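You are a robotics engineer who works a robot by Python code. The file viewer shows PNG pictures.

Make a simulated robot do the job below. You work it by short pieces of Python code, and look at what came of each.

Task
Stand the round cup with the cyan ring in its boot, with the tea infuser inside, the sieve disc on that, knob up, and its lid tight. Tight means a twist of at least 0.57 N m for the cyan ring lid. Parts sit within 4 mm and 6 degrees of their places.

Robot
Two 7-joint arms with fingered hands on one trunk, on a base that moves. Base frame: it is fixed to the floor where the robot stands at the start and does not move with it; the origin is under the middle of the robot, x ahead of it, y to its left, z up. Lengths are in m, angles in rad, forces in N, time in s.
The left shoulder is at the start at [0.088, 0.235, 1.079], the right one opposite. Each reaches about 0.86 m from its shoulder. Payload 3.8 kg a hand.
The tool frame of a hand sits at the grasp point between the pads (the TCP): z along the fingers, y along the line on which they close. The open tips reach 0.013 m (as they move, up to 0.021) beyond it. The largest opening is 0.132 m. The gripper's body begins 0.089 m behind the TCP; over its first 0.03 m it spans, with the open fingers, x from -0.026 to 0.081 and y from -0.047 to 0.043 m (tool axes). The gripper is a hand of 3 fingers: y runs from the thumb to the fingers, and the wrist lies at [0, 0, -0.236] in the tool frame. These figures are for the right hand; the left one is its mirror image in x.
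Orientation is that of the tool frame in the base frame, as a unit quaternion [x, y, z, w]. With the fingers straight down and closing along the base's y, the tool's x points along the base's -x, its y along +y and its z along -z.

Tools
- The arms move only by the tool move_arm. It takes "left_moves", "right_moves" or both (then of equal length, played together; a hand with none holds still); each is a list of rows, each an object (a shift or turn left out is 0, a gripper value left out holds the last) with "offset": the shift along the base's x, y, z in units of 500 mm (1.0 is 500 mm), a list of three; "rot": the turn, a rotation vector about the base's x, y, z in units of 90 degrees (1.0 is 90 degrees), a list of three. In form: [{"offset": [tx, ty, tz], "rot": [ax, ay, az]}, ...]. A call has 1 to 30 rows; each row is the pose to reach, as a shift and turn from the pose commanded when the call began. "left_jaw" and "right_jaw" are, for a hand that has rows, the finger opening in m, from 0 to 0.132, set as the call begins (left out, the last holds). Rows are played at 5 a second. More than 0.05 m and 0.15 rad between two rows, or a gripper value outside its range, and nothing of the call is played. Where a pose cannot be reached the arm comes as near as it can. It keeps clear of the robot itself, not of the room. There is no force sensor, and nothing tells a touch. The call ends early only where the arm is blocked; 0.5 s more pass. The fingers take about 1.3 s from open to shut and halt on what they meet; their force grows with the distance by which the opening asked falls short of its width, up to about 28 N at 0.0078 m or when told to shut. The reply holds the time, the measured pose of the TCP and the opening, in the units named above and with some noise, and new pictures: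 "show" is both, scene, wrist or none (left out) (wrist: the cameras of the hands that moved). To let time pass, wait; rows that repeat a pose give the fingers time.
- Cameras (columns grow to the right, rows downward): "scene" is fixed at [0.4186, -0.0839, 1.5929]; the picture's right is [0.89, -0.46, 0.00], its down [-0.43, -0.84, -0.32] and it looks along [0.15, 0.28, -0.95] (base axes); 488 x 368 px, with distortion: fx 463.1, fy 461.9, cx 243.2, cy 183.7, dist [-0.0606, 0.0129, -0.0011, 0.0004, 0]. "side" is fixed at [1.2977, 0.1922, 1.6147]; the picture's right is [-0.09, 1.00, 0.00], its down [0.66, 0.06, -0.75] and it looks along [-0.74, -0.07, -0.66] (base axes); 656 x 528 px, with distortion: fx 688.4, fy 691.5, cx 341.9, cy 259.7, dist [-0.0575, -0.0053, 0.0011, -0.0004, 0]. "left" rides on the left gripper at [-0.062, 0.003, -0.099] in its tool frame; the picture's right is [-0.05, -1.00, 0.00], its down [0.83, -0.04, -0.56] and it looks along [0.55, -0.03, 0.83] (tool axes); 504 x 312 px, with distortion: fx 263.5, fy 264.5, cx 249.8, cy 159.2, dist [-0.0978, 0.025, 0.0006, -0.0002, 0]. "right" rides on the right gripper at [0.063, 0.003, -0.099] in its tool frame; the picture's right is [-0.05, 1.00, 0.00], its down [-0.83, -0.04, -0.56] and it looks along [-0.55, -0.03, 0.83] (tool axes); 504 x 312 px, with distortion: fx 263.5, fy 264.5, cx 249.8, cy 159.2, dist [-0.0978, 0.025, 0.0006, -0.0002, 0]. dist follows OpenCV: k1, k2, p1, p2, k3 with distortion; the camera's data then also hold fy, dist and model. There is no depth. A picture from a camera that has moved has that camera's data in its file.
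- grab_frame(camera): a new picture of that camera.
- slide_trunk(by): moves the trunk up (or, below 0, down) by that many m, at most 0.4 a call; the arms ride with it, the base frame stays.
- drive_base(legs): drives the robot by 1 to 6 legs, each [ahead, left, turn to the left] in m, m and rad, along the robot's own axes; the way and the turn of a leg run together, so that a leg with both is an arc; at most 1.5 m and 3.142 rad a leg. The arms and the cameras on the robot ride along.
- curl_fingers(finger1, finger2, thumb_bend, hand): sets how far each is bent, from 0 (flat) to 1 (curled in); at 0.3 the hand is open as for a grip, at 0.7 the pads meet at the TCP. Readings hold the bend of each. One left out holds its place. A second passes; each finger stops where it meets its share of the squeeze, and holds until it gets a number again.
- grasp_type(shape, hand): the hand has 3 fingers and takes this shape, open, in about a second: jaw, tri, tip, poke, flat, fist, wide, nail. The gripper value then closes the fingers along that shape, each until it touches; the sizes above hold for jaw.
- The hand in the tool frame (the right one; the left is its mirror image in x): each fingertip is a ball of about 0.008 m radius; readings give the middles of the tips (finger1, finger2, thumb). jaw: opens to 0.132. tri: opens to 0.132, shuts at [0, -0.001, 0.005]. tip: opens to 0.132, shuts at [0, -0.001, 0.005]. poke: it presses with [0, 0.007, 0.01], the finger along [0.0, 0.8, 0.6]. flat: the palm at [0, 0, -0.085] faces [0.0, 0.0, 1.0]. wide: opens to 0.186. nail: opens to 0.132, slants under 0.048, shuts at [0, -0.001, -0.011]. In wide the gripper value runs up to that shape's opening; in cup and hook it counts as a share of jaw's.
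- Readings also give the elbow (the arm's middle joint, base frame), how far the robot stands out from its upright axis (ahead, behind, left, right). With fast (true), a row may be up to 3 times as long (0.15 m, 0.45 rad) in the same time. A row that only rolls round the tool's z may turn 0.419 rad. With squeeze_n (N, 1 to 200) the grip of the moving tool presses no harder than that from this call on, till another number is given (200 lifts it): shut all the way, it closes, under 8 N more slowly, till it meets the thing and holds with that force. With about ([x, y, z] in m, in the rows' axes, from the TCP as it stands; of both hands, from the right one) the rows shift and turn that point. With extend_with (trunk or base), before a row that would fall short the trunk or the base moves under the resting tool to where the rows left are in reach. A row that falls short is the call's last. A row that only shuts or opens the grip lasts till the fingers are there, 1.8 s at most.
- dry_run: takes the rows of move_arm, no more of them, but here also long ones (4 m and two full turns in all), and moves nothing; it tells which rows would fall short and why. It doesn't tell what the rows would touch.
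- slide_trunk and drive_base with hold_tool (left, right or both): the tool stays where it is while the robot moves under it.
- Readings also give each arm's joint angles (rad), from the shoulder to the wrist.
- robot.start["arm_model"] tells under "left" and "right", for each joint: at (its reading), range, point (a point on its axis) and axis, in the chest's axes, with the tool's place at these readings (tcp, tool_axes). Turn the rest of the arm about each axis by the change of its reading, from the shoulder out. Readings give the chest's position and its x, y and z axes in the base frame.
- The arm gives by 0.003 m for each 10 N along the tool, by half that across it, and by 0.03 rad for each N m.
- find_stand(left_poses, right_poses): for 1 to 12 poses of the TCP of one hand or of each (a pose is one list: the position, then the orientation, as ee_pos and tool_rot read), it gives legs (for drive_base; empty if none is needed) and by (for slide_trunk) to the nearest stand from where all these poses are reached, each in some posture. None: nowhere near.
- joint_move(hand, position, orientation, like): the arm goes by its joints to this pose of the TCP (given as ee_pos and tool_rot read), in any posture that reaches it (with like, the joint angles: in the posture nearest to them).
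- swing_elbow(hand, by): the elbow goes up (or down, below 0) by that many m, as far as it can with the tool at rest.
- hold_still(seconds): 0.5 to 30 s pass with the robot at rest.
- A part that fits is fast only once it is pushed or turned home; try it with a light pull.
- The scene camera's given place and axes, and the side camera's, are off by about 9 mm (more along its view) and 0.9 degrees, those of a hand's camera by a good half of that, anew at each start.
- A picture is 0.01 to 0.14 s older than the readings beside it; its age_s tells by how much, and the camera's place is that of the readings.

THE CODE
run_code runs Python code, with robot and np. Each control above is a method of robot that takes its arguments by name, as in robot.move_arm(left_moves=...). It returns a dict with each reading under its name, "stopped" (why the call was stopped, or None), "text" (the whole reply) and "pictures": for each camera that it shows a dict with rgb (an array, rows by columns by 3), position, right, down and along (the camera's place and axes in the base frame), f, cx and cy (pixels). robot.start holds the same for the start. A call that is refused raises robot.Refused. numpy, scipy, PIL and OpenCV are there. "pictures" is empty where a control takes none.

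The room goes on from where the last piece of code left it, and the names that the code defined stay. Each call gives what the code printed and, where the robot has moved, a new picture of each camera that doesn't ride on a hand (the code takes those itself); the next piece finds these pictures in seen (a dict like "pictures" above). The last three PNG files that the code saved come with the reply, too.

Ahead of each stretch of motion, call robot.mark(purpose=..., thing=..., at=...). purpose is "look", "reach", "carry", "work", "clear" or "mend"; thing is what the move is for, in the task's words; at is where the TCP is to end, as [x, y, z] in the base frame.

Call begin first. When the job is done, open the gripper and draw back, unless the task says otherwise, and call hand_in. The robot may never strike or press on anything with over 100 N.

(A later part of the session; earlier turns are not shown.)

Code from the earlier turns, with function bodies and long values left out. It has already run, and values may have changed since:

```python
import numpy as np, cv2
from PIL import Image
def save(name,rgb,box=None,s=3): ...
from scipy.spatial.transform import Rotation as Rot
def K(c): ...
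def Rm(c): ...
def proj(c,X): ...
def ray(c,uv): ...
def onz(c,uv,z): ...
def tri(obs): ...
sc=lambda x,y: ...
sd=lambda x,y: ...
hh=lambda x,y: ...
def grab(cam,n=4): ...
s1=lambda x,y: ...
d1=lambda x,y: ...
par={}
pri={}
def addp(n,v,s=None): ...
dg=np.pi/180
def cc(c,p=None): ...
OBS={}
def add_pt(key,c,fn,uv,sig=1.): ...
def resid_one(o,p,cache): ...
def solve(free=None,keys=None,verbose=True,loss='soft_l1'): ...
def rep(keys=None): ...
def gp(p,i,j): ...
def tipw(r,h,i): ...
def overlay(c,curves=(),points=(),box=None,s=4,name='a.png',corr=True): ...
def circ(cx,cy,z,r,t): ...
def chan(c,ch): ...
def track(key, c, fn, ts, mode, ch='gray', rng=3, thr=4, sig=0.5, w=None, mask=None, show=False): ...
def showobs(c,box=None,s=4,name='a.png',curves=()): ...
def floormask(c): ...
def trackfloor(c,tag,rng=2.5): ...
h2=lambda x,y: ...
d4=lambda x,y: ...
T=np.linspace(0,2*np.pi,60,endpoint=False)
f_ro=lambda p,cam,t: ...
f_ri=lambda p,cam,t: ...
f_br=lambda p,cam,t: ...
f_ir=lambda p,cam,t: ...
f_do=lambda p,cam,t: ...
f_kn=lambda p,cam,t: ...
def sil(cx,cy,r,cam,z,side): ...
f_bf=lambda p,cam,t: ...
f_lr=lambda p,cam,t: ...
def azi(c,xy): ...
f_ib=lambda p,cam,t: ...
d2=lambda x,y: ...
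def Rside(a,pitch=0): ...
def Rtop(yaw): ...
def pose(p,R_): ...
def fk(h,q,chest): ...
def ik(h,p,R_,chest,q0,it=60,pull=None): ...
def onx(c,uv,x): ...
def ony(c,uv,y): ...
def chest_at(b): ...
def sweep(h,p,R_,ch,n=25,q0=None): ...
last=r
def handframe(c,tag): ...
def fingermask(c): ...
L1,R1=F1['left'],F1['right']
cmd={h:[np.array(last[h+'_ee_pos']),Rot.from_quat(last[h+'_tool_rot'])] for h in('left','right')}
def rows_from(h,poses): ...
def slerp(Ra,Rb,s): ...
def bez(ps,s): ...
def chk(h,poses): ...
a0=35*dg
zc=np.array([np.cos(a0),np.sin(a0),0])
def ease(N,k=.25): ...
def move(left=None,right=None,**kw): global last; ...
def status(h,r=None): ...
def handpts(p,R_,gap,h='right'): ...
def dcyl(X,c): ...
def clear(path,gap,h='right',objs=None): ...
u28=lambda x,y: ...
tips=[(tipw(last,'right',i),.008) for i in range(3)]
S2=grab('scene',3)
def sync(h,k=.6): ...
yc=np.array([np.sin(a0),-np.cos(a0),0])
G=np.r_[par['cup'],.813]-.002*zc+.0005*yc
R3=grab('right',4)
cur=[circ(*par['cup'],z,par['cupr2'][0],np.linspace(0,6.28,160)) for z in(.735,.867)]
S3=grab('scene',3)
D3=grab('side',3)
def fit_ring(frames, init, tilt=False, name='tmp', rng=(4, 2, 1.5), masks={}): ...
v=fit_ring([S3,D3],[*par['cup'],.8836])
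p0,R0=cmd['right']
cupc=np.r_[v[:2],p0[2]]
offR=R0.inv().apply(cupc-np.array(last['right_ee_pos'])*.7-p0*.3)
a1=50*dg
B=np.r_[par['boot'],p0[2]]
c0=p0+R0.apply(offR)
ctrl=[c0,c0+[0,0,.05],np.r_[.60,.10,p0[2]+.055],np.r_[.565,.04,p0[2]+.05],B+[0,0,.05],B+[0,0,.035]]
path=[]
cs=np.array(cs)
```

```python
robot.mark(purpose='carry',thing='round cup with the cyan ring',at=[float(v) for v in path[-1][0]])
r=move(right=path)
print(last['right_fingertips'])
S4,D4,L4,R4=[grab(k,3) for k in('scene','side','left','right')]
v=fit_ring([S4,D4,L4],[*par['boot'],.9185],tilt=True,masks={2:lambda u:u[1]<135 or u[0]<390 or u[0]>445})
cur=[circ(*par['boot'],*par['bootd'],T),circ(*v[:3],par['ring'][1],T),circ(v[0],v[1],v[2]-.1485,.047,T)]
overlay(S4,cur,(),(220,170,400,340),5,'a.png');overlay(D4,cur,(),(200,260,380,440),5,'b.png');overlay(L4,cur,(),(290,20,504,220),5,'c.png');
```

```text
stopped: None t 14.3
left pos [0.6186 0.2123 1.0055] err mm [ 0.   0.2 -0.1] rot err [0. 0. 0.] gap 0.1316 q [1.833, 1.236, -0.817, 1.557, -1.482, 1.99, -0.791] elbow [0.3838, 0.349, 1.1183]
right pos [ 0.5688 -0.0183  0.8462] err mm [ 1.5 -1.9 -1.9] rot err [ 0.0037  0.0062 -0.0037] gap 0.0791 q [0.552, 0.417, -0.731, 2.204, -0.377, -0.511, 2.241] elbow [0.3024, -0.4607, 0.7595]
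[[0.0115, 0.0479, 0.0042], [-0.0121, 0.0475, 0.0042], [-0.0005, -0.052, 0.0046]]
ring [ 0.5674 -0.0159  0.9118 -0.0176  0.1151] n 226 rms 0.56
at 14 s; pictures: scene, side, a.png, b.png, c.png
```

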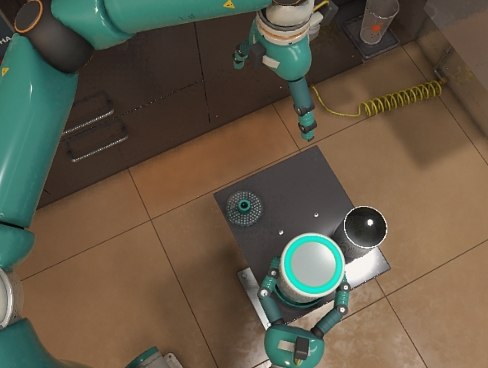

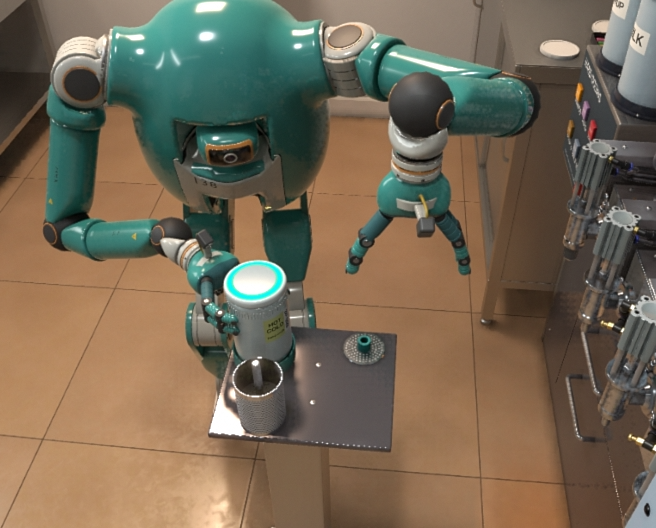

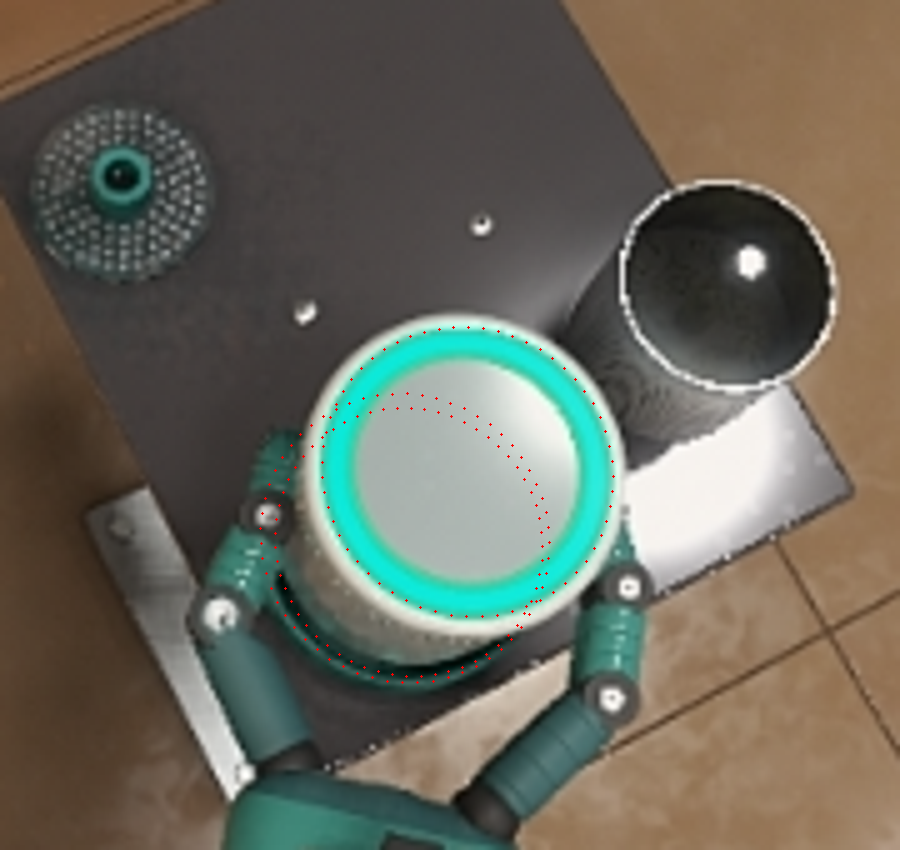

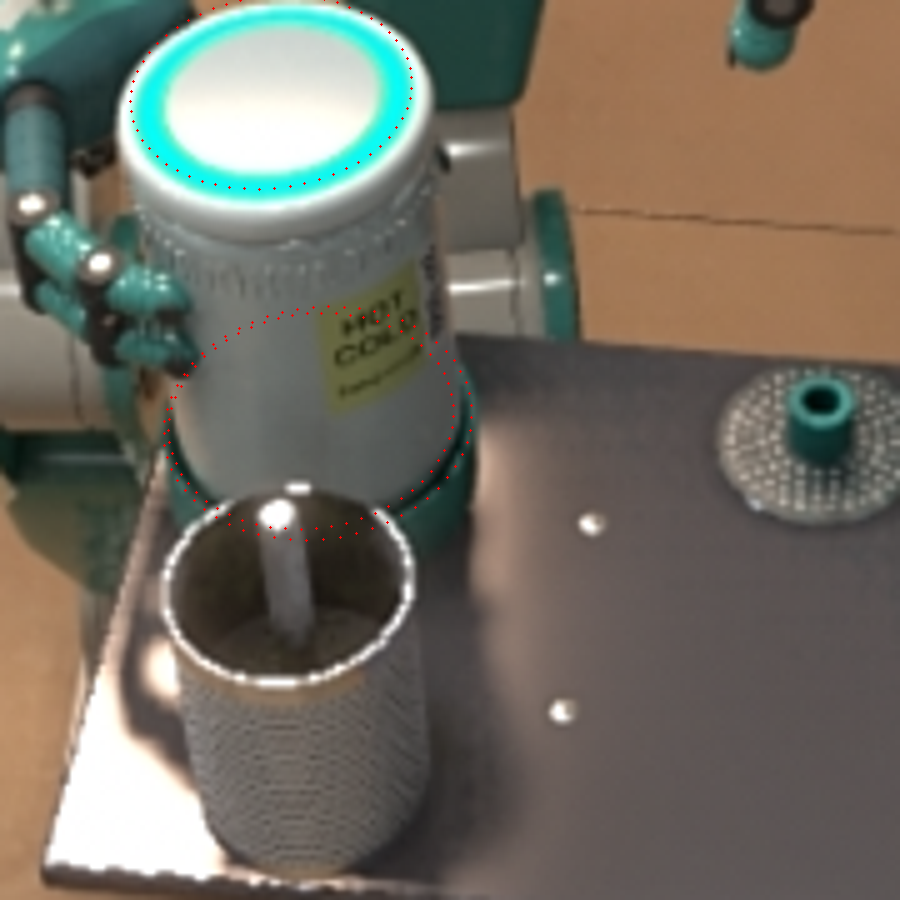

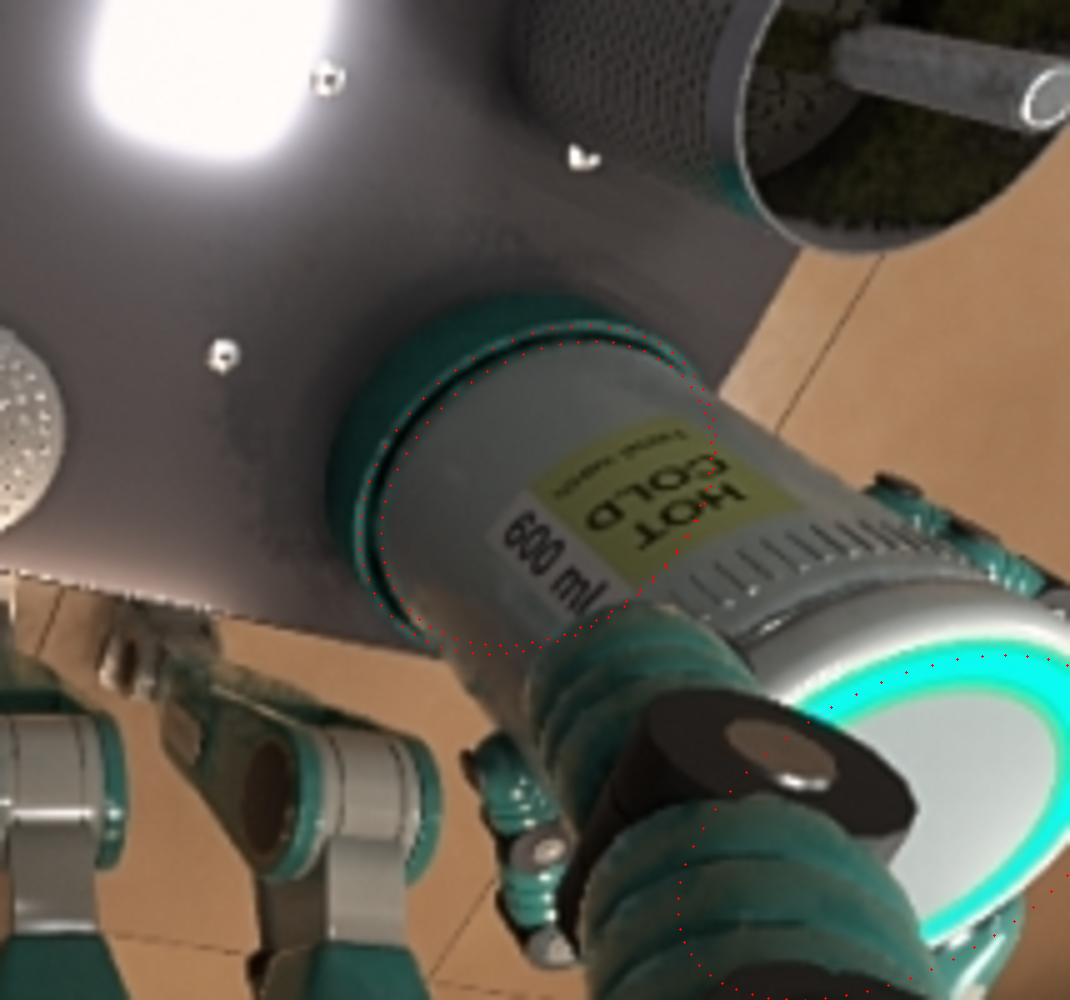

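```python
def fit_cup(frames,init,sil_frames=(),ring_masks={},zs=(-.115,-.04),rng=(3,2,1.5),tilt=.1,name='tmp',show=None):
    addp(name,(list(init)+[0,0])[:5],[.05,.05,.05,tilt,tilt]); pri[name][0][3:]=0
    tf=lambda p,X:Rot.from_rotvec([p[name][3],p[name][4],0]).apply(X)+p[name][:3]
    def silf(s):
        def fn(p,cam,t):
            lc={'position':Rot.from_rotvec([p[name][3],p[name][4],0]).inv().apply(cam['position']-p[name][:3])}
            return tf(p,sil(0,0,.047,lc,t,s))
        return fn
    for rg in rng:
        keys=[]
        for i,c in enumerate(frames):
            for k,r_,md in(('o',par['ring'][1],'up'),('i',par['ring'][2],'down')):
                if track((name,i,k),c,lambda p,cam,t,r_=r_:tf(p,circ(0,0,0,r_,t)),T,md,'red',rng=rg,thr=15,mask=ring_masks.get(i)): keys.append((name,i,k))
        for i,(c,s,z0,z1) in enumerate(sil_frames):
            if track((name,i,'s'),c,silf(s),np.linspace(z0,z1,14),'edge','green',rng=rg*(2 if c['name']=='right' else 1),thr=3): keys.append((name,i,'s'))
        solve([name],keys,verbose=False)
    rep(keys)
    if show: show()
    for k in [k for k in OBS if k[0]==name]: OBS.pop(k)
    v=par.pop(name); pri.pop(name); 
    bot=Rot.from_rotvec([v[3],v[4],0]).apply([0,0,-.1486])+v[:3]
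    print('top',np.round(v,4),'bottom',np.round(bot,4)); return v,bot
X,e=tri([(cc(S4),(220+466/5-.5,170+472/5-.5)),(cc(D4),(200+274/5-.5,260+103/5-.5))]); print(X,e)
def sh():
    showobs(S4,(220,170,400,340),4,'a.png');showobs(D4,(200,250,380,440),4,'b.png')
v,bot=fit_cup([S4,D4,L4],X,[(R4,1,-.12,-.045),(R4,-1,-.12,-.045),(D4,1,-.12,-.05),(L4,1,-.13,-.09),(L4,-1,-.13,-.09)],{2:lambda u:u[0]>465 and u[1]<190},show=sh)
Image.fromarray(np.vstack([overlay(R3,s=1.5,name=None),overlay(R4,s=1.5,name=None)])).save('c.png')
```

```text
[ 0.56761664 -0.01577971  0.90646485] [array([-0.1, -0.1]), array([-0.1,  0. ])]
('tmp', 0, 'o') 60 mean -0.22 rms 0.38
('tmp', 0, 'i') 60 mean 0.44 rms 0.61
('tmp', 1, 'o') 60 mean 0.20 rms 0.37
('tmp', 1, 'i') 60 mean 0.24 rms 0.69
('tmp', 2, 'o') 7 mean -0.39 rms 0.50
('tmp', 2, 'i') 14 mean 0.92 rms 0.95
('tmp', 0, 's') 14 mean -0.51 rms 1.17
('tmp', 1, 's') 12 mean -0.43 rms 0.71
('tmp', 2, 's') 14 mean -0.05 rms 0.71
('tmp', 3, 's') 12 mean -1.07 rms 1.09
('tmp', 4, 's') 5 mean -1.09 rms 1.30
top [ 0.5682 -0.0162  0.9077  0.0142 -0.012 ] bottom [ 0.57   -0.0141  0.7591]
at 14 s; pictures: a.png, b.png, c.png
```

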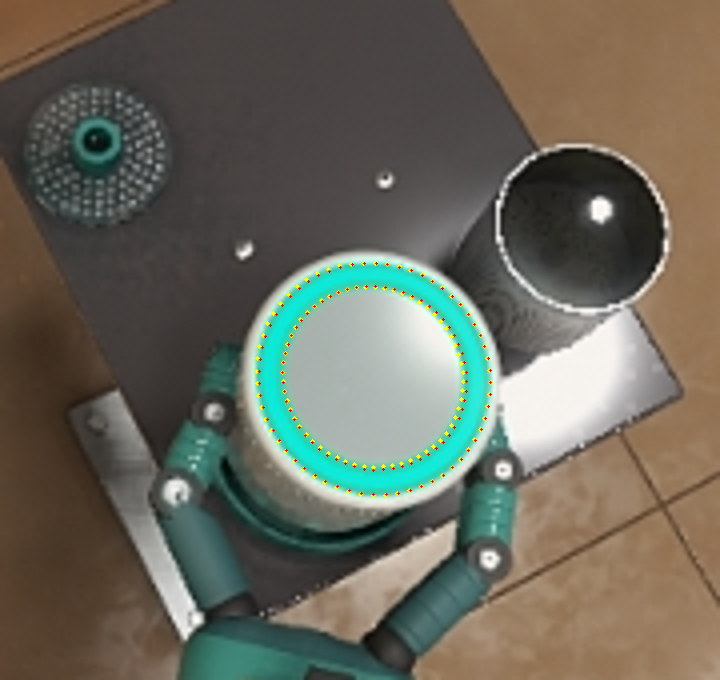

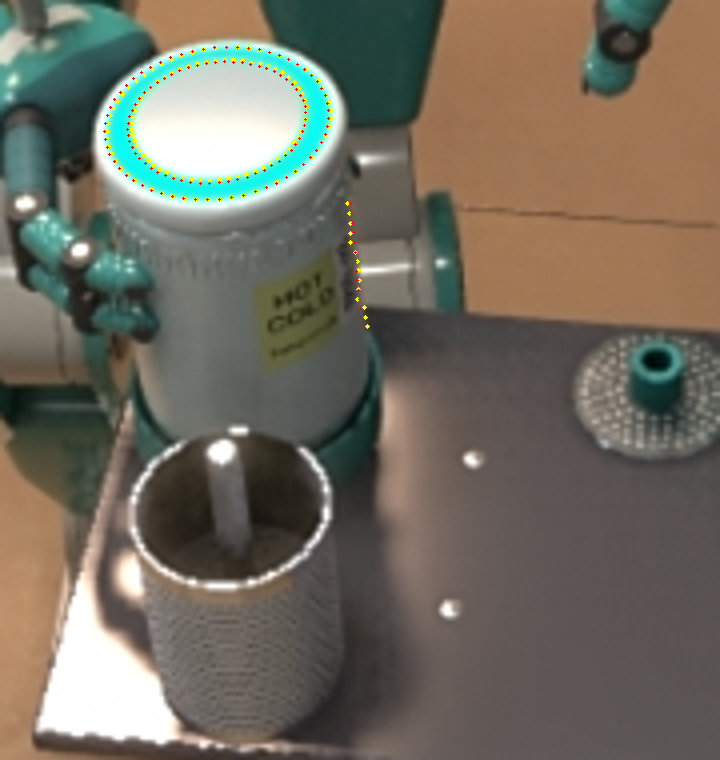

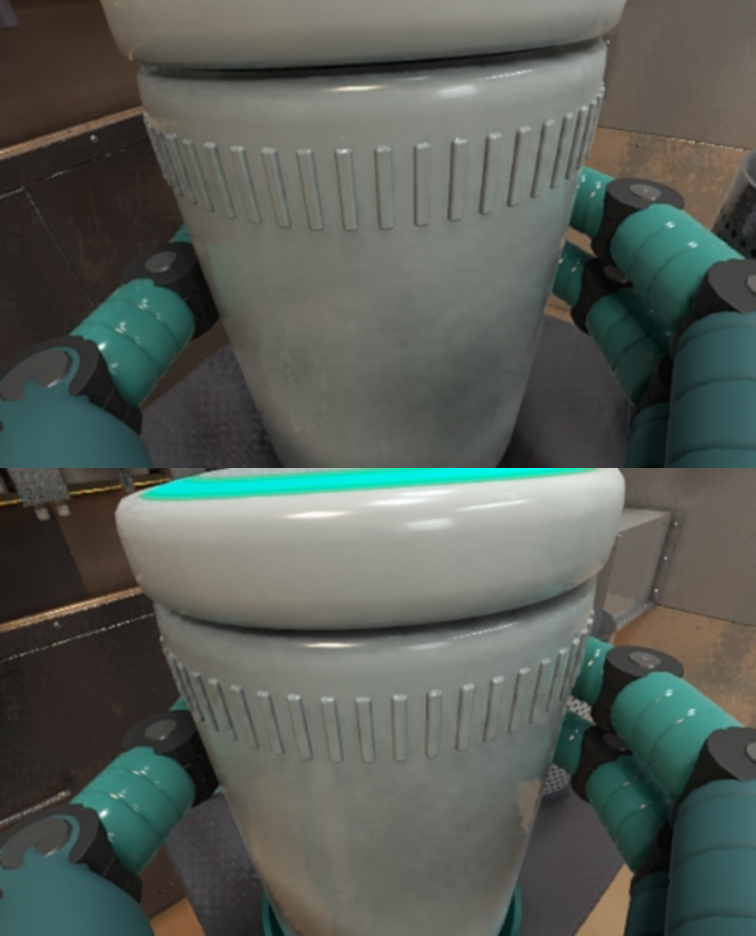

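```python
tips=[(tipw(last,'right',i),.008) for i in range(3)]
S4b,D4b,R4b=[grab(k,6) for k in('scene','side','right')]
print(np.abs(R4b['img']-R4['img']).mean(),np.abs(R3['img']-R4['img']).mean())
cur=[circ(*v[:2],.846,.047,np.linspace(0,6.28,90))]
a=overlay(D4b,cur,tips,(195,285,315,375),6,None); b=overlay(D4b,(),(),(195,285,315,375),6,None)
Image.fromarray(np.hstack([a,b])).save('a.png')
a=overlay(S4b,cur,tips,(255,225,365,325),7,None); b=overlay(S4b,(),(),(255,225,365,325),7,None)
Image.fromarray(np.hstack([a,b])).save('b.png')
overlay(R4b,[circ(*par['boot'],*par['bootd'],T)],tips,None,2.8,'c.png');
```

```text
0.75215197 20.666603
at 14 s; pictures: a.png, b.png, c.png
```

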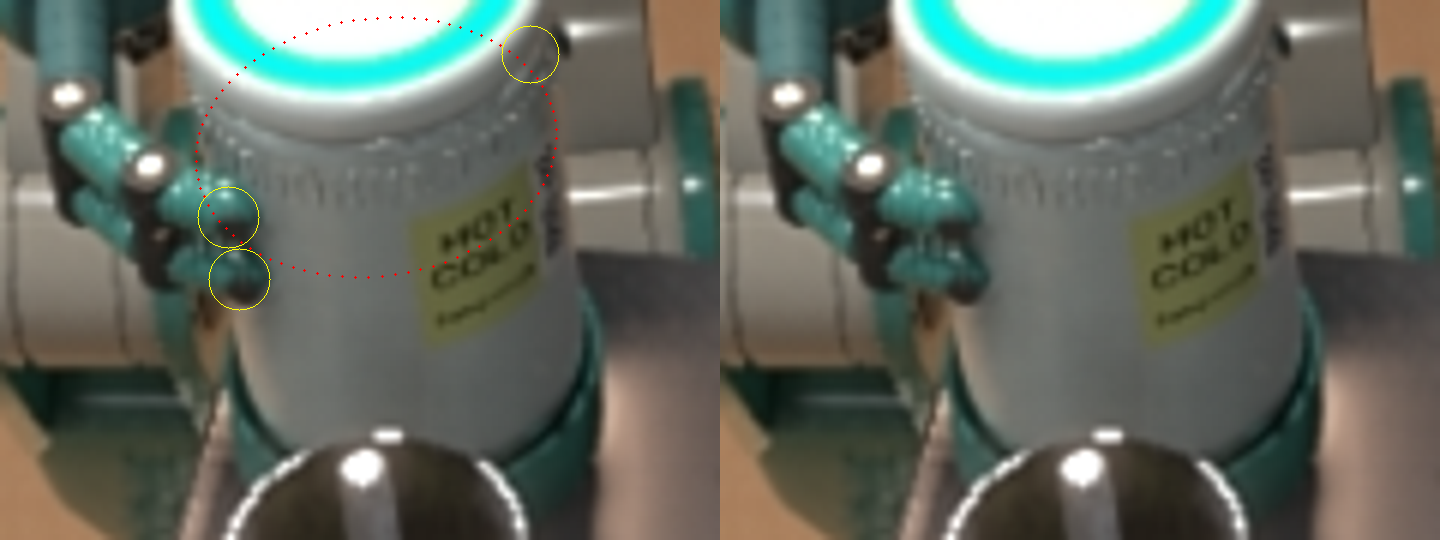

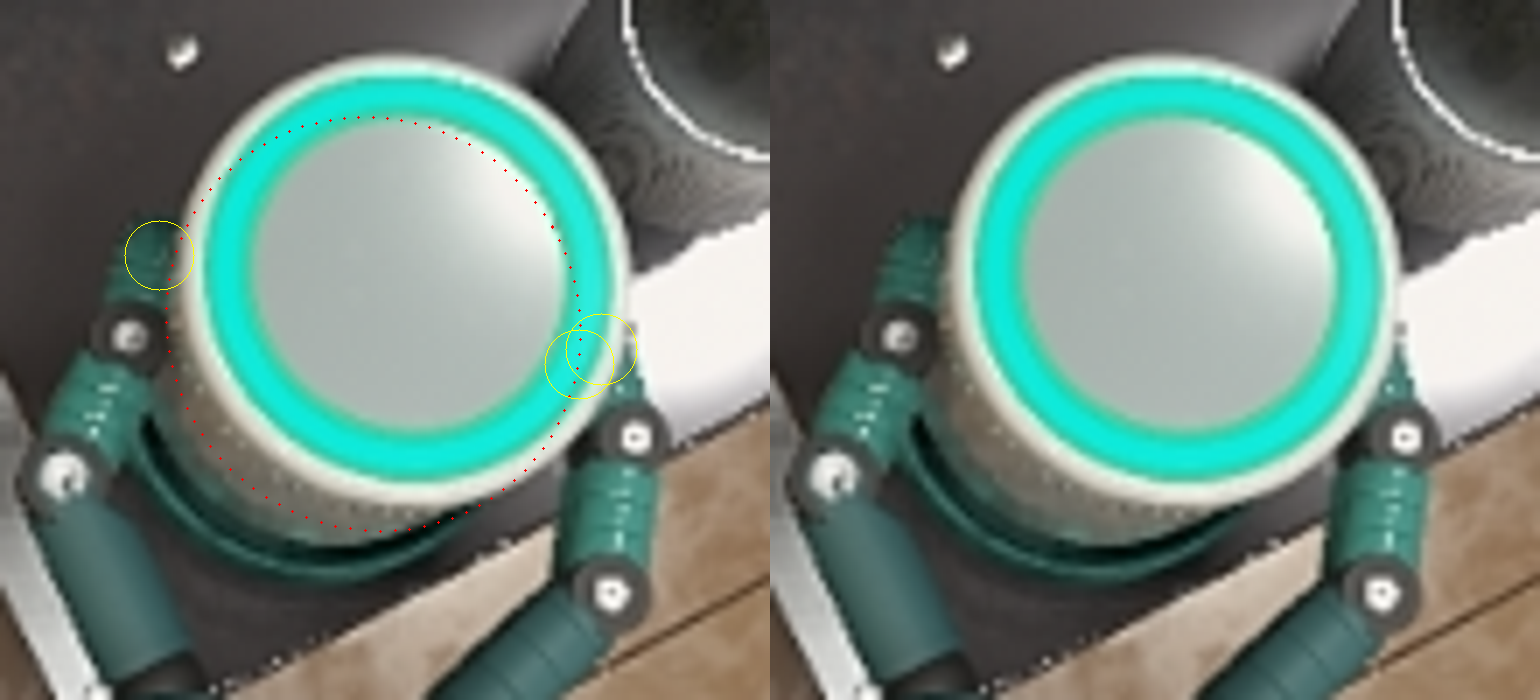

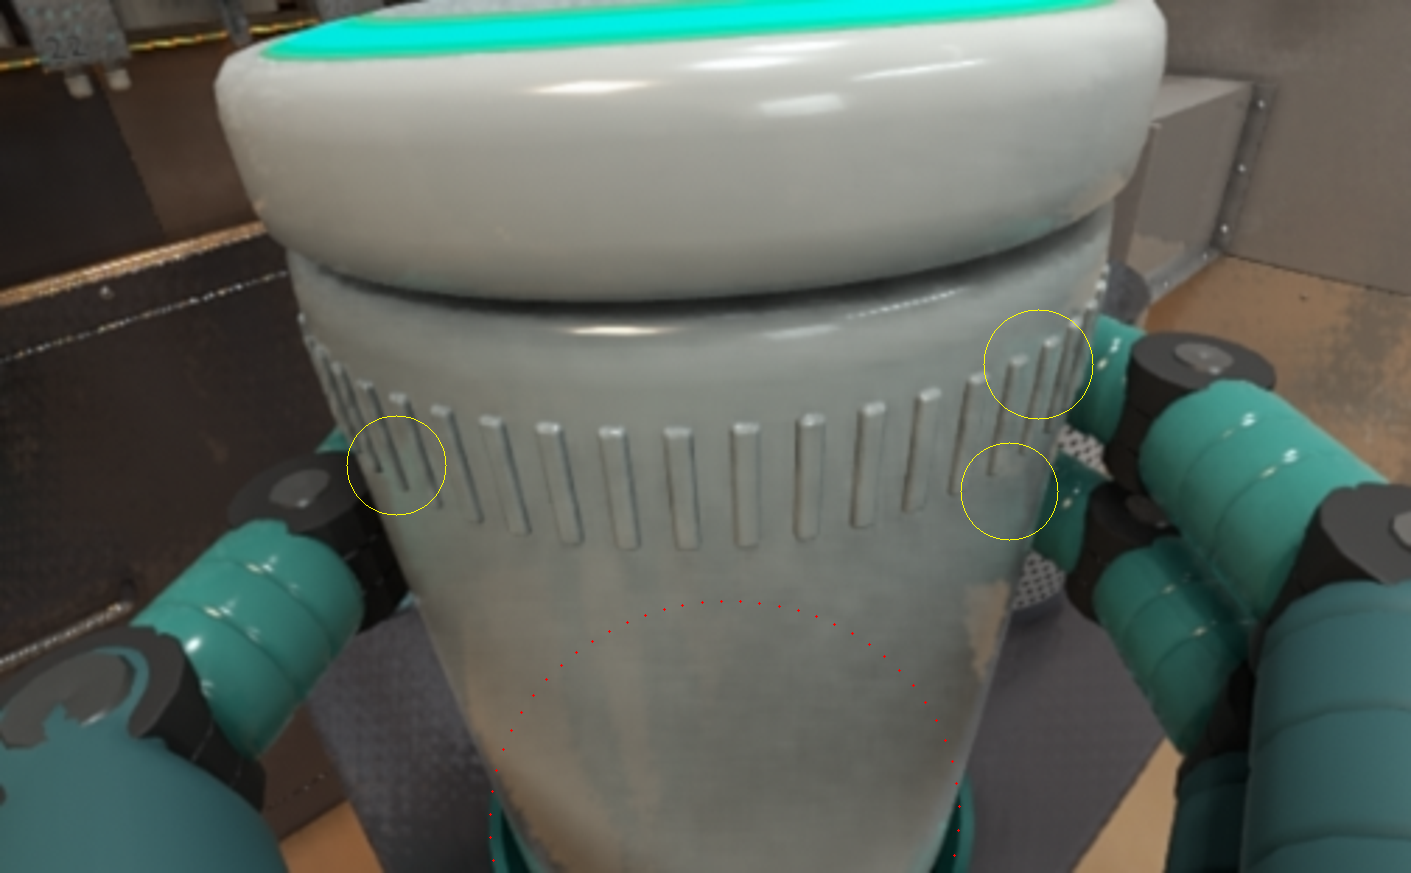

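```python
p0,R0=cmd['right']
path=[(p0+np.array([-.0012,.0012,0])*min(1,3*s)+[0,0,-.025*s],R0) for s in ease(6,.3)]
robot.mark(purpose='carry',thing='round cup with the cyan ring',at=[float(v) for v in path[-1][0]])
r=move(right=path)
print(last['right_fingertips'])
S5,D5,L5,R5=[grab(k,4) for k in('scene','side','left','right')]
def sh():
    showobs(S5,(220,170,400,340),4,'a.png',[circ(*par['boot'],*par['bootd'],T)]);showobs(D5,(200,250,380,440),4,'b.png',[circ(*par['boot'],*par['bootd'],T)])
v,bot=fit_cup([S5,D5],[.5675,-.0145,.887],[(D5,1,-.11,-.05)],show=sh,rng=(4,3,2,1.5),tilt=.02)
Image.fromarray(np.vstack([overlay(L5,[circ(*par['boot'],*par['bootd'],T)],(),(290,40,504,180),4.71,name=None)[:,:1007],overlay(R5,s=2,name=None)[:,:1007]])).save('c.png')
```

```text
stopped: None t 15.9
left pos [0.6184 0.2123 1.0055] err mm [-0.2  0.2 -0.1] rot err [0. 0. 0.] gap 0.1316 q [1.833, 1.236, -0.817, 1.557, -1.484, 1.988, -0.791] elbow [0.3848, 0.3467, 1.1173]
right pos [ 0.5683 -0.0153  0.825 ] err mm [ 2.2 -0.1  1.9] rot err [ 0.0073 -0.0015 -0.0011] gap 0.0791 q [0.504, 0.387, -0.721, 2.142, -0.417, -0.421, 2.238] elbow [0.2842, -0.4539, 0.7549]
[[0.0115, 0.0479, 0.0042], [-0.0121, 0.0475, 0.0042], [-0.0005, -0.052, 0.0046]]
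('tmp', 0, 'o') 60 mean -0.20 rms 0.22
('tmp', 0, 'i') 60 mean 0.42 rms 0.45
('tmp', 1, 'o') 60 mean 0.12 rms 0.32
('tmp', 1, 'i') 60 mean 0.17 rms 0.40
('tmp', 0, 's') 13 mean 0.09 rms 0.63
top [ 0.5666 -0.0125  0.8864  0.0011 -0.0129] bottom [ 0.5685 -0.0123  0.7378]
at 16 s; pictures: scene, side, a.png, b.png, c.png
```

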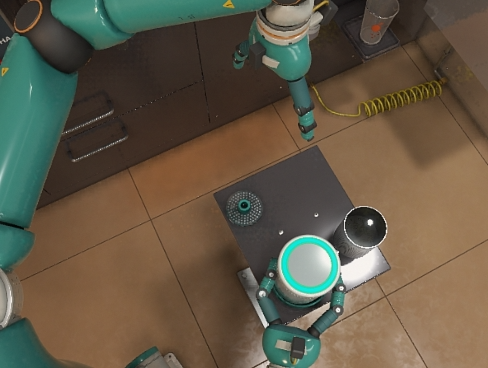

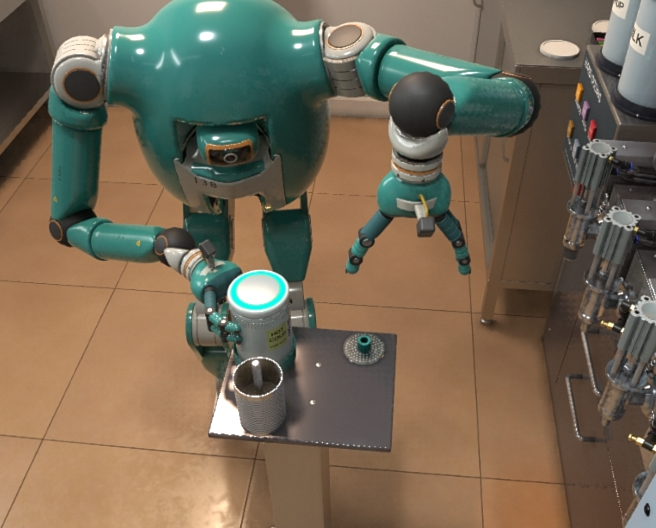

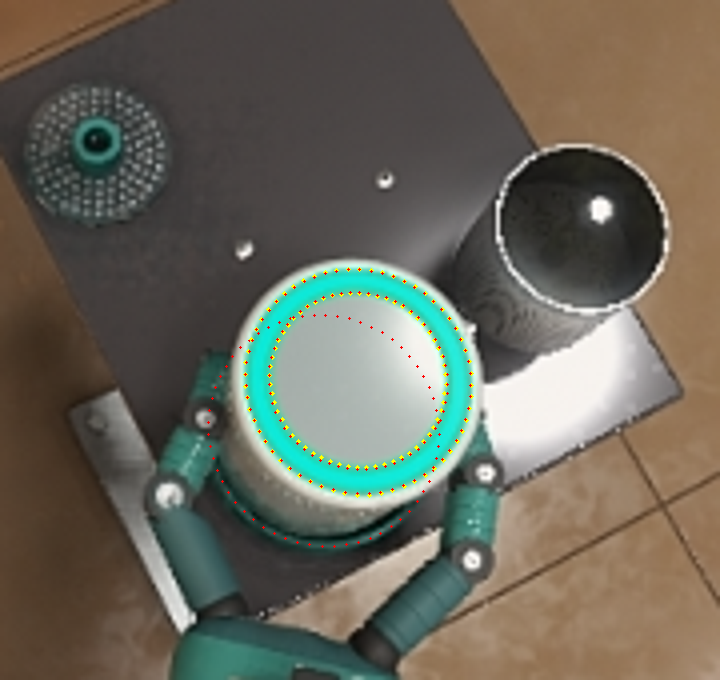

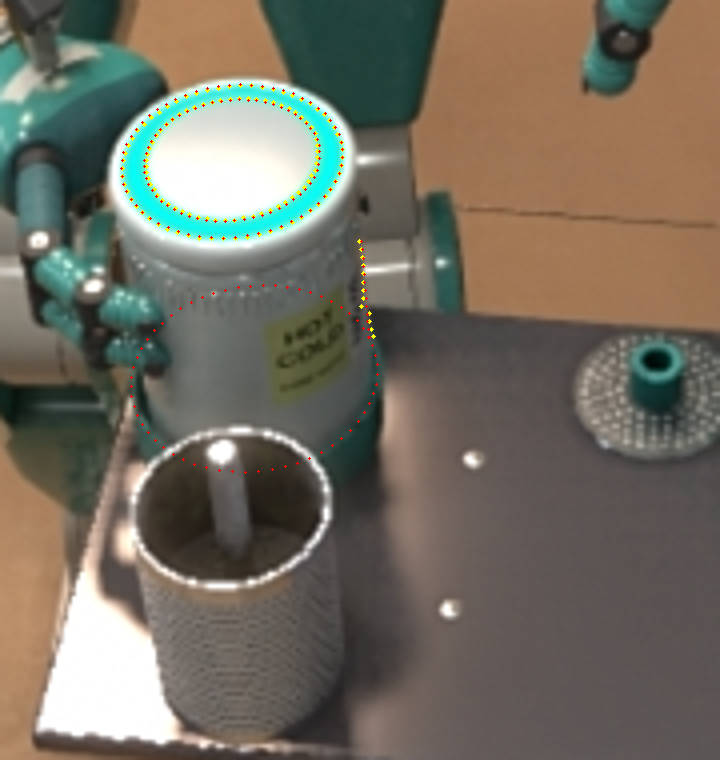

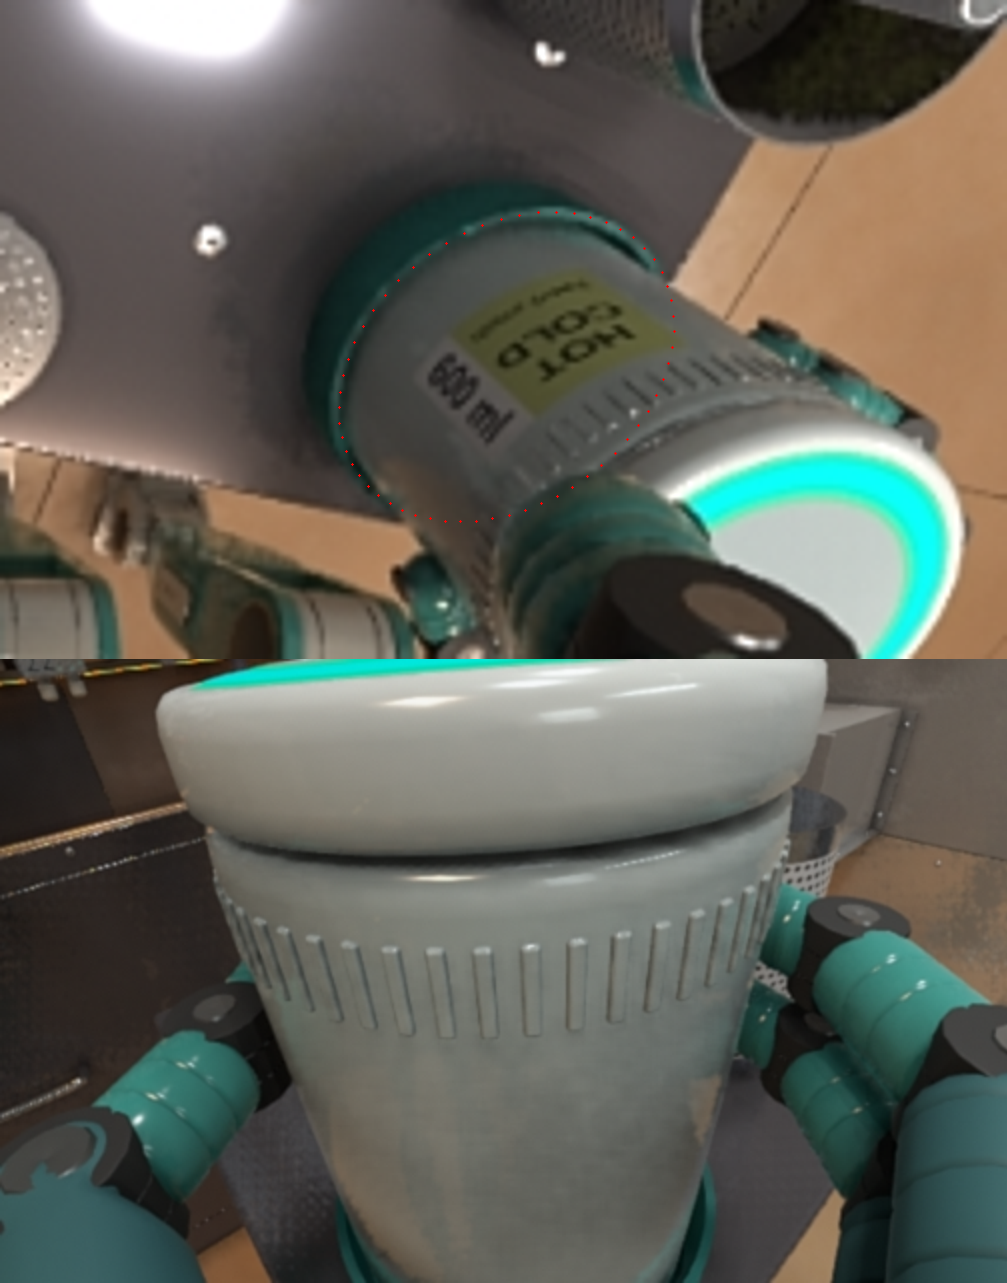

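```python
CUP=np.array([.5670,-.0127])
sync('left',.7)
def yawof(R_):
    x=-R_.as_matrix()[:,0]; return np.arctan2(x[1],x[0])
def rows_from(h,poses):
    # rotation vectors are unwrapped along the path so that turns beyond 180 deg keep their direction
    p0,R0=cmd[h]; out=[]; prev=np.zeros(3)
    for p,R_ in poses:
        rv=(R_*R0.inv()).as_rotvec(); n=np.linalg.norm(rv)
        if n>1e-6:
            c=[rv*(1+2*np.pi*k/n) for k in(-1,0,1)]; rv=min(c,key=lambda a:np.linalg.norm(a-prev))
        prev=rv; out.append(dict(offset=[float(v) for v in (p-p0)/.5],rot=[float(v) for v in rv/(np.pi/2)]))
    return out
p0,R0=cmd['left']; y0=yawof(R0); y1=-2.5
P1=np.r_[CUP,.915]
path=[(bez([p0,[.60,.10,1.0],np.r_[CUP,.98],P1],s),Rtop(y0+(y1-y0)*s)) for s in ease(21,.12)]
print(y0,chk('left',path))
ch=(np.array(last['chest position']),last['chest axes'])
print(ik('left',np.r_[CUP,.8845],Rtop(0),ch,last['left_joint angles']))
print(robot.dry_run(left_moves=rows_from('left',path+[(np.r_[CUP,.8845],Rtop(y1))]))['text'])
```

```text
0.1501685172566625 (21, np.float64(0.017395239429727993), 0.1353003375908998)
(array([ 1.94880962,  0.90811133, -1.21906878,  1.90955527, -1.48415325,  1.61669442, -0.28177341]), np.float64(2.719311550207589e-16), array([1.01825038, 1.30954133, 1.34656122, 0.60371473, 1.37818675, 0.39043558, 2.72019659]), array([0.45607874, 0.26461598, 1.10470542]))
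every row is in reach
left fingertips at the last pose, as now bent (base frame): [[0.603, -0.079, 0.879], [0.622, -0.065, 0.879], [0.523, 0.047, 0.88]]
at 16 s; pictures: scene, side
```

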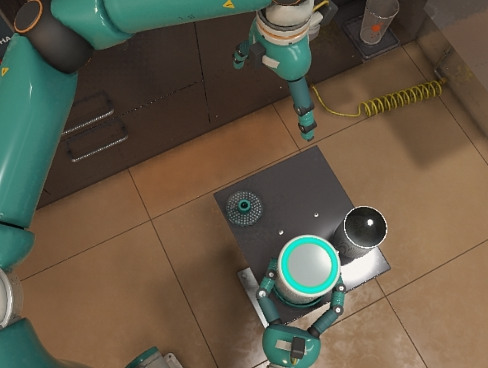

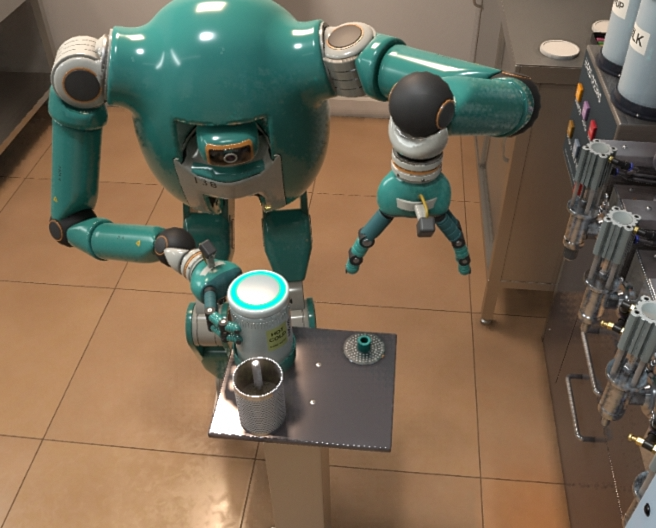

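```python
robot.mark(purpose='reach',thing='cyan ring lid',at=[float(v) for v in P1])
r=move(left=path,left_jaw=.116)
print(last['left_fingertips'])
L6,D6,S6=[grab(k,4) for k in('left','side','scene')]; handframe(L6,'left6')
cur=[circ(*CUP,.8865,par['ring'][1],T),circ(*par['inf'],*par['infd'],T),circ(*par['disc'],*par['discd'][:2],T),circ(*par['inf'],.865,.0055,T[::4])]
overlay(L6,cur,[(tipw(last,'left',i),.008) for i in range(3)],None,2.8,'a.png');
```

```text
stopped: None t 20.6
left pos [ 0.568  -0.0143  0.9139] err mm [ 1.  -1.6 -1.1] rot err [0.0013 0.0025 0.0013] gap 0.1166 q [1.941, 0.894, -1.126, 1.885, -1.461, 1.707, -2.787] elbow [0.4579, 0.2606, 1.1061]
right pos [ 0.5679 -0.0158  0.8248] err mm [ 1.8 -0.6  1.7] rot err [ 0.0054 -0.0008 -0.0018] gap 0.0791 q [0.499, 0.391, -0.724, 2.133, -0.438, -0.414, 2.258] elbow [0.2833, -0.4576, 0.7614]
[[-0.012, 0.0663, 0.0063], [0.0116, 0.0662, 0.0057], [-0.0001, -0.0683, 0.0045]]
at 21 s; pictures: scene, side, a.png
```

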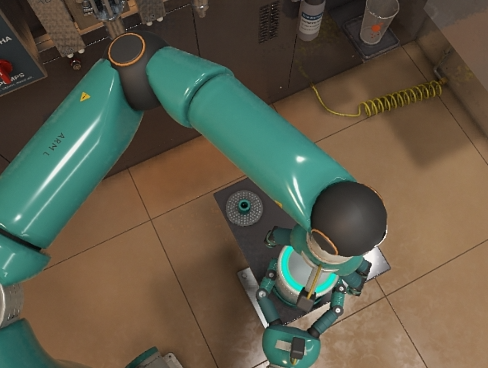

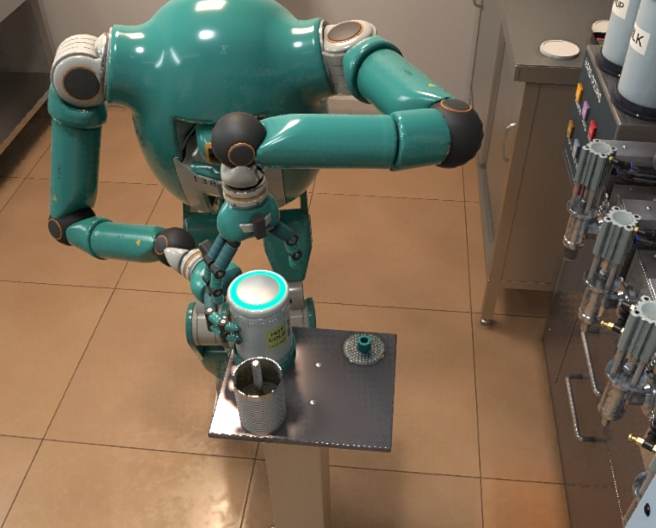

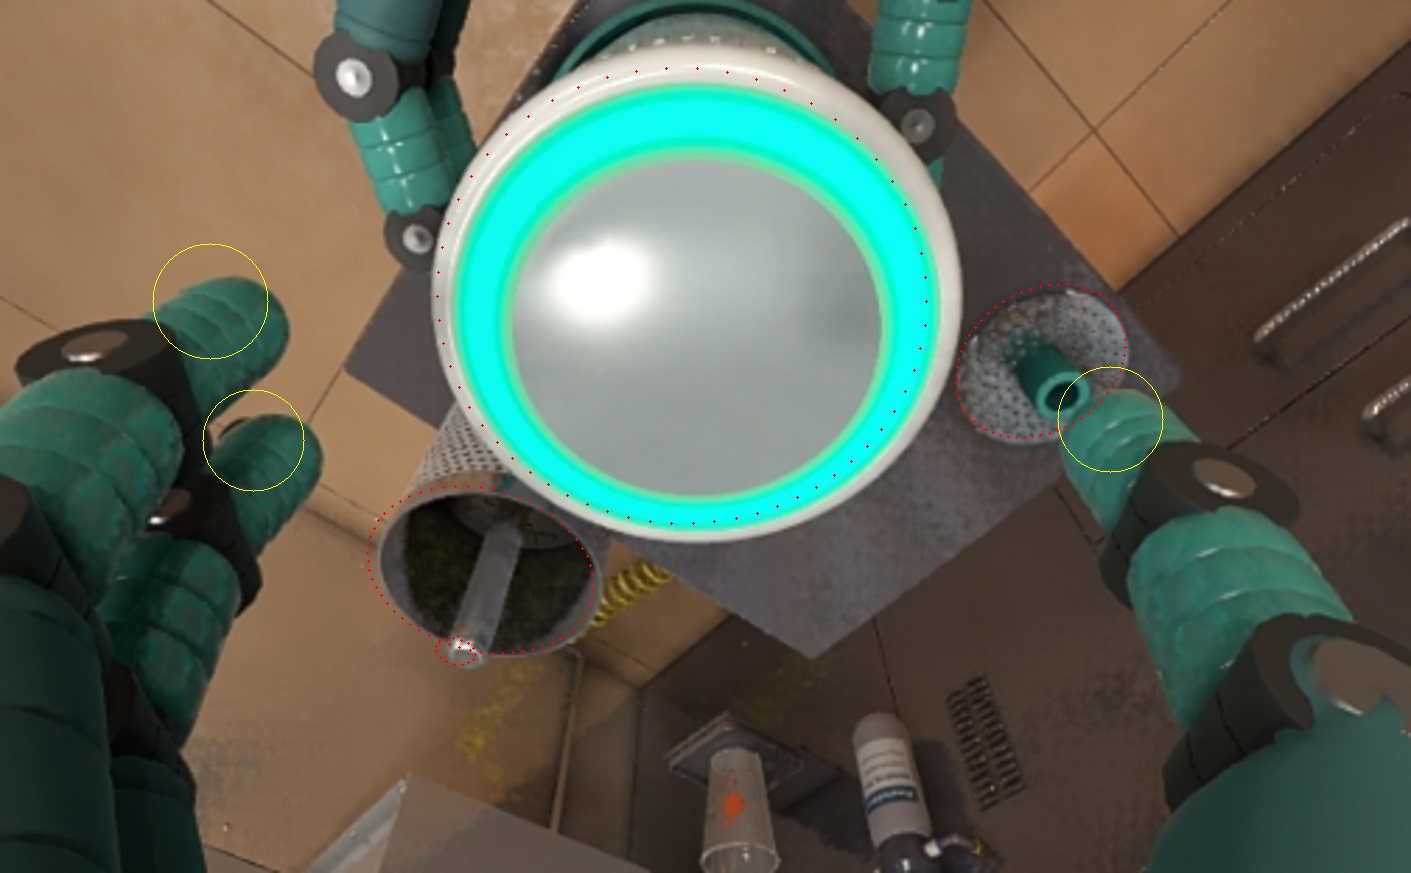

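```python
for k in OBS:
    if k[0]=='tip': OBS[k]['sig']=8.
addp('lid6',[*CUP,.8865],.02)
f_ro6=lambda p,cam,t:circ(*p['lid6'],p['ring'][1],t); f_ri6=lambda p,cam,t:circ(*p['lid6'],p['ring'][2],t)
add_pt(('p','lidc','left6'),L6,lambda p:circ(*p['lid6'],0,[0.]),u28(696,345),30.)
add_pt(('p','rod','left6'),L6,lambda p:p['pt_rod'],u28(464,655),1.)
add_pt(('p','rod','left1'),L1,lambda p:p['pt_rod'],(240+1300/5-.5,193/5-.5),1.5)
add_pt(('p','knob','left6'),L6,lambda p:np.r_[p['disc'],p['discd'][2]],u28(1062,396),.7)
add_pt(('g','left6'),L6,lambda p:gp(p,0,1),u28(1094,131),.7)
OBS.pop(('p','lidc','left6'))
for it,rg in enumerate((8,3,1.5)):
    for k,c in(('left6',L6),('side6',D6),('scene5',S5)):
        track(('ro',k),c,f_ro6,T,'up','red',rng=rg if k=='left6' else 1.5,thr=15)
        track(('ri',k),c,f_ri6,T,'down','red',rng=rg if k=='left6' else 1.5,thr=15)
    if it:
        trackfloor(L6,'left6',2)
        track(('do','left6'),L6,f_do,T,'down','gray',rng=2,thr=4,mask=lambda u:u[1]<135 or u[0]<372)
        track(('kn','left6'),L6,f_kn,T[::3],'bright','green',rng=1.5,thr=4)
        track(('ir','left1'),L1,f_ir,T,'bright','gray',rng=1.5,thr=10)
    solve(verbose=it==2)
rep([k for k in OBS if 'left6' in k or k[0].startswith('tip')])
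cur=[circ(*par['inf'],*par['infd'],T),circ(*par['inf'],.865,.0055,T[::4])]
im=showobs(L6,None,2.8,'a.png',cur)
Rl=Rot.from_quat(last['left_tool_rot']); print('lid in tool',Rl.inv().apply(par['lid6']-last['left_ee_pos']))
```

```text
cam_scene [ 0.013  -0.0049 -0.0027  0.0032 -0.0117  0.016 ] +- [0.0007 0.0008 0.0017 0.0006 0.0006 0.0013]
cam_side [-0.0037  0.0001  0.0047 -0.0047 -0.0003 -0.012 ] +- [0.0004 0.0013 0.0012 0.0015 0.0007 0.0014]
cam_left [-0.0009 -0.0007 -0.0026  0.0028 -0.0027  0.0124] +- [0.0009 0.0013 0.0017 0.0005 0.0005 0.0007]
cam_right [-0.0016 -0.0018  0.0118 -0.0023 -0.0043  0.0071] +- [0.0012 0.0013 0.0017 0.0006 0.0005 0.0008]
grid [ 0.3187 -0.143  -0.0048  0.6   ] +- [0.0008 0.0007 0.0017 0.0004]
pt_rod [0.6911 0.0054 0.8644] +- [0.0008 0.0006 0.0007]
pt_screw [0.5802 0.0792 0.7327] +- [0.0007 0.0007 0.0014]
pt_screw2 [0.6561 0.077  0.7318] +- [0.0012 0.001  0.0015]
cup [0.6471 0.1209] +- [0.0004 0.0004]
ring [0.8831 0.0422 0.0336] +- [0.0006 0.0001 0.0001]
boot [ 0.5678 -0.0132] +- [0.0004 0.0003]
bootd [0.7618 0.0507] +- [0.0006 0.0001]
inf [0.6917 0.0055] +- [0.0005 0.0005]
infd [0.834  0.0359] +- [0.0006 0.0001]
disc [0.5396 0.1515] +- [0.0004 0.0003]
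discd [0.7361 0.0354 0.7562 0.0082] +- [0.0006 0.0001 0.0005 0.0001]
cupr [0.0469] +- [0.0001]
bootf [0.7376 0.0468] +- [0.0008 0.0004]
infr [0.0355] +- [0.02]
lidr [0.88  0.048] +- [0.02 0.02]
infb [0.735  0.0356] +- [0.02   0.0005]
tab [ 0.735  0.497  0.726 -0.072  0.197 -0.   ] +- [0.03 0.03 0.03 0.03 0.03 0.03]
n_left0 [ 0.0006 -0.0001  0.0003 -0.0001  0.0004  0.0004] +- [0.001  0.0009 0.001  0.0004 0.0004 0.0005]
n_left1 [-0.0006  0.0002  0.0005  0.0007  0.0001  0.    ] +- [0.0009 0.0009 0.001  0.0004 0.0004 0.0004]
n_right0 [ 0.0004  0.0004  0.0008  0.0007 -0.0001 -0.0004] +- [0.0011 0.001  0.001  0.0005 0.0005 0.0005]
n_right1 [-0.0009  0.001   0.0016  0.      0.0005  0.0003] +- [0.0011 0.0011 0.001  0.0005 0.0005 0.0005]
n_right2 [ 0.0004 -0.0014 -0.0017 -0.0008 -0.0005  0.0002] +- [0.0014 0.0014 0.0011 0.0005 0.0005 0.0005]
cupr2 [0.047] +- [0.0001]
inft [0.835 0.036] +- [0.01 0.01]
n_right3 [-0. -0. -0. -0. -0.  0.] +- [0.0015 0.0015 0.0015 0.0006 0.0006 0.0006]
n_left6 [-0.0001 -0.0002 -0.001  -0.0006 -0.0006 -0.0003] +- [0.0011 0.001  0.001  0.0005 0.0005 0.0005]
lid6 [ 0.5668 -0.0116  0.8862] +- [0.0004 0.0003 0.0006]
('tip', 'left', 0) 2 mean -1.05 rms 2.21
('tip', 'left', 1) 2 mean 0.89 rms 1.83
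('tip', 'left', 2) 2 mean 1.42 rms 1.88
('tip', 'right', 0) 2 mean -0.97 rms 1.56
('tip', 'right', 1) 2 mean -0.77 rms 1.87
('tip', 'right', 2) 2 mean -0.27 rms 2.34
('tipD', 'left', 2) 2 mean 0.23 rms 0.25
('tipD', 'left', 0) 2 mean 0.15 rms 0.22
('tipD', 'right', 2) 2 mean -0.71 rms 0.96
('tipS', 'left', 2) 2 mean -0.60 rms 0.86
('p', 'rod', 'left6') 2 mean 0.18 rms 0.35
('p', 'knob', 'left6') 2 mean 0.21 rms 0.21
('g', 'left6') 2 mean -0.07 rms 0.08
('ro', 'left6') 59 mean 0.35 rms 0.77
('ri', 'left6') 60 mean -0.47 rms 0.71
('fx', 'left6', 0) 14 mean -0.02 rms 0.08
('fx', 'left6', 1) 5 mean -0.10 rms 0.10
('fx', 'left6', 2) 6 mean 0.26 rms 0.33
('fy', 'left6', 0) 3 mean 0.18 rms 0.18
('fy', 'left6', 1) 14 mean -0.16 rms 0.40
('do', 'left6') 46 mean -0.07 rms 0.52
('kn', 'left6') 20 mean -0.13 rms 0.16
lid in tool [ 0.00068667 -0.00279944  0.02768156]
at 21 s; pictures: a.png
```

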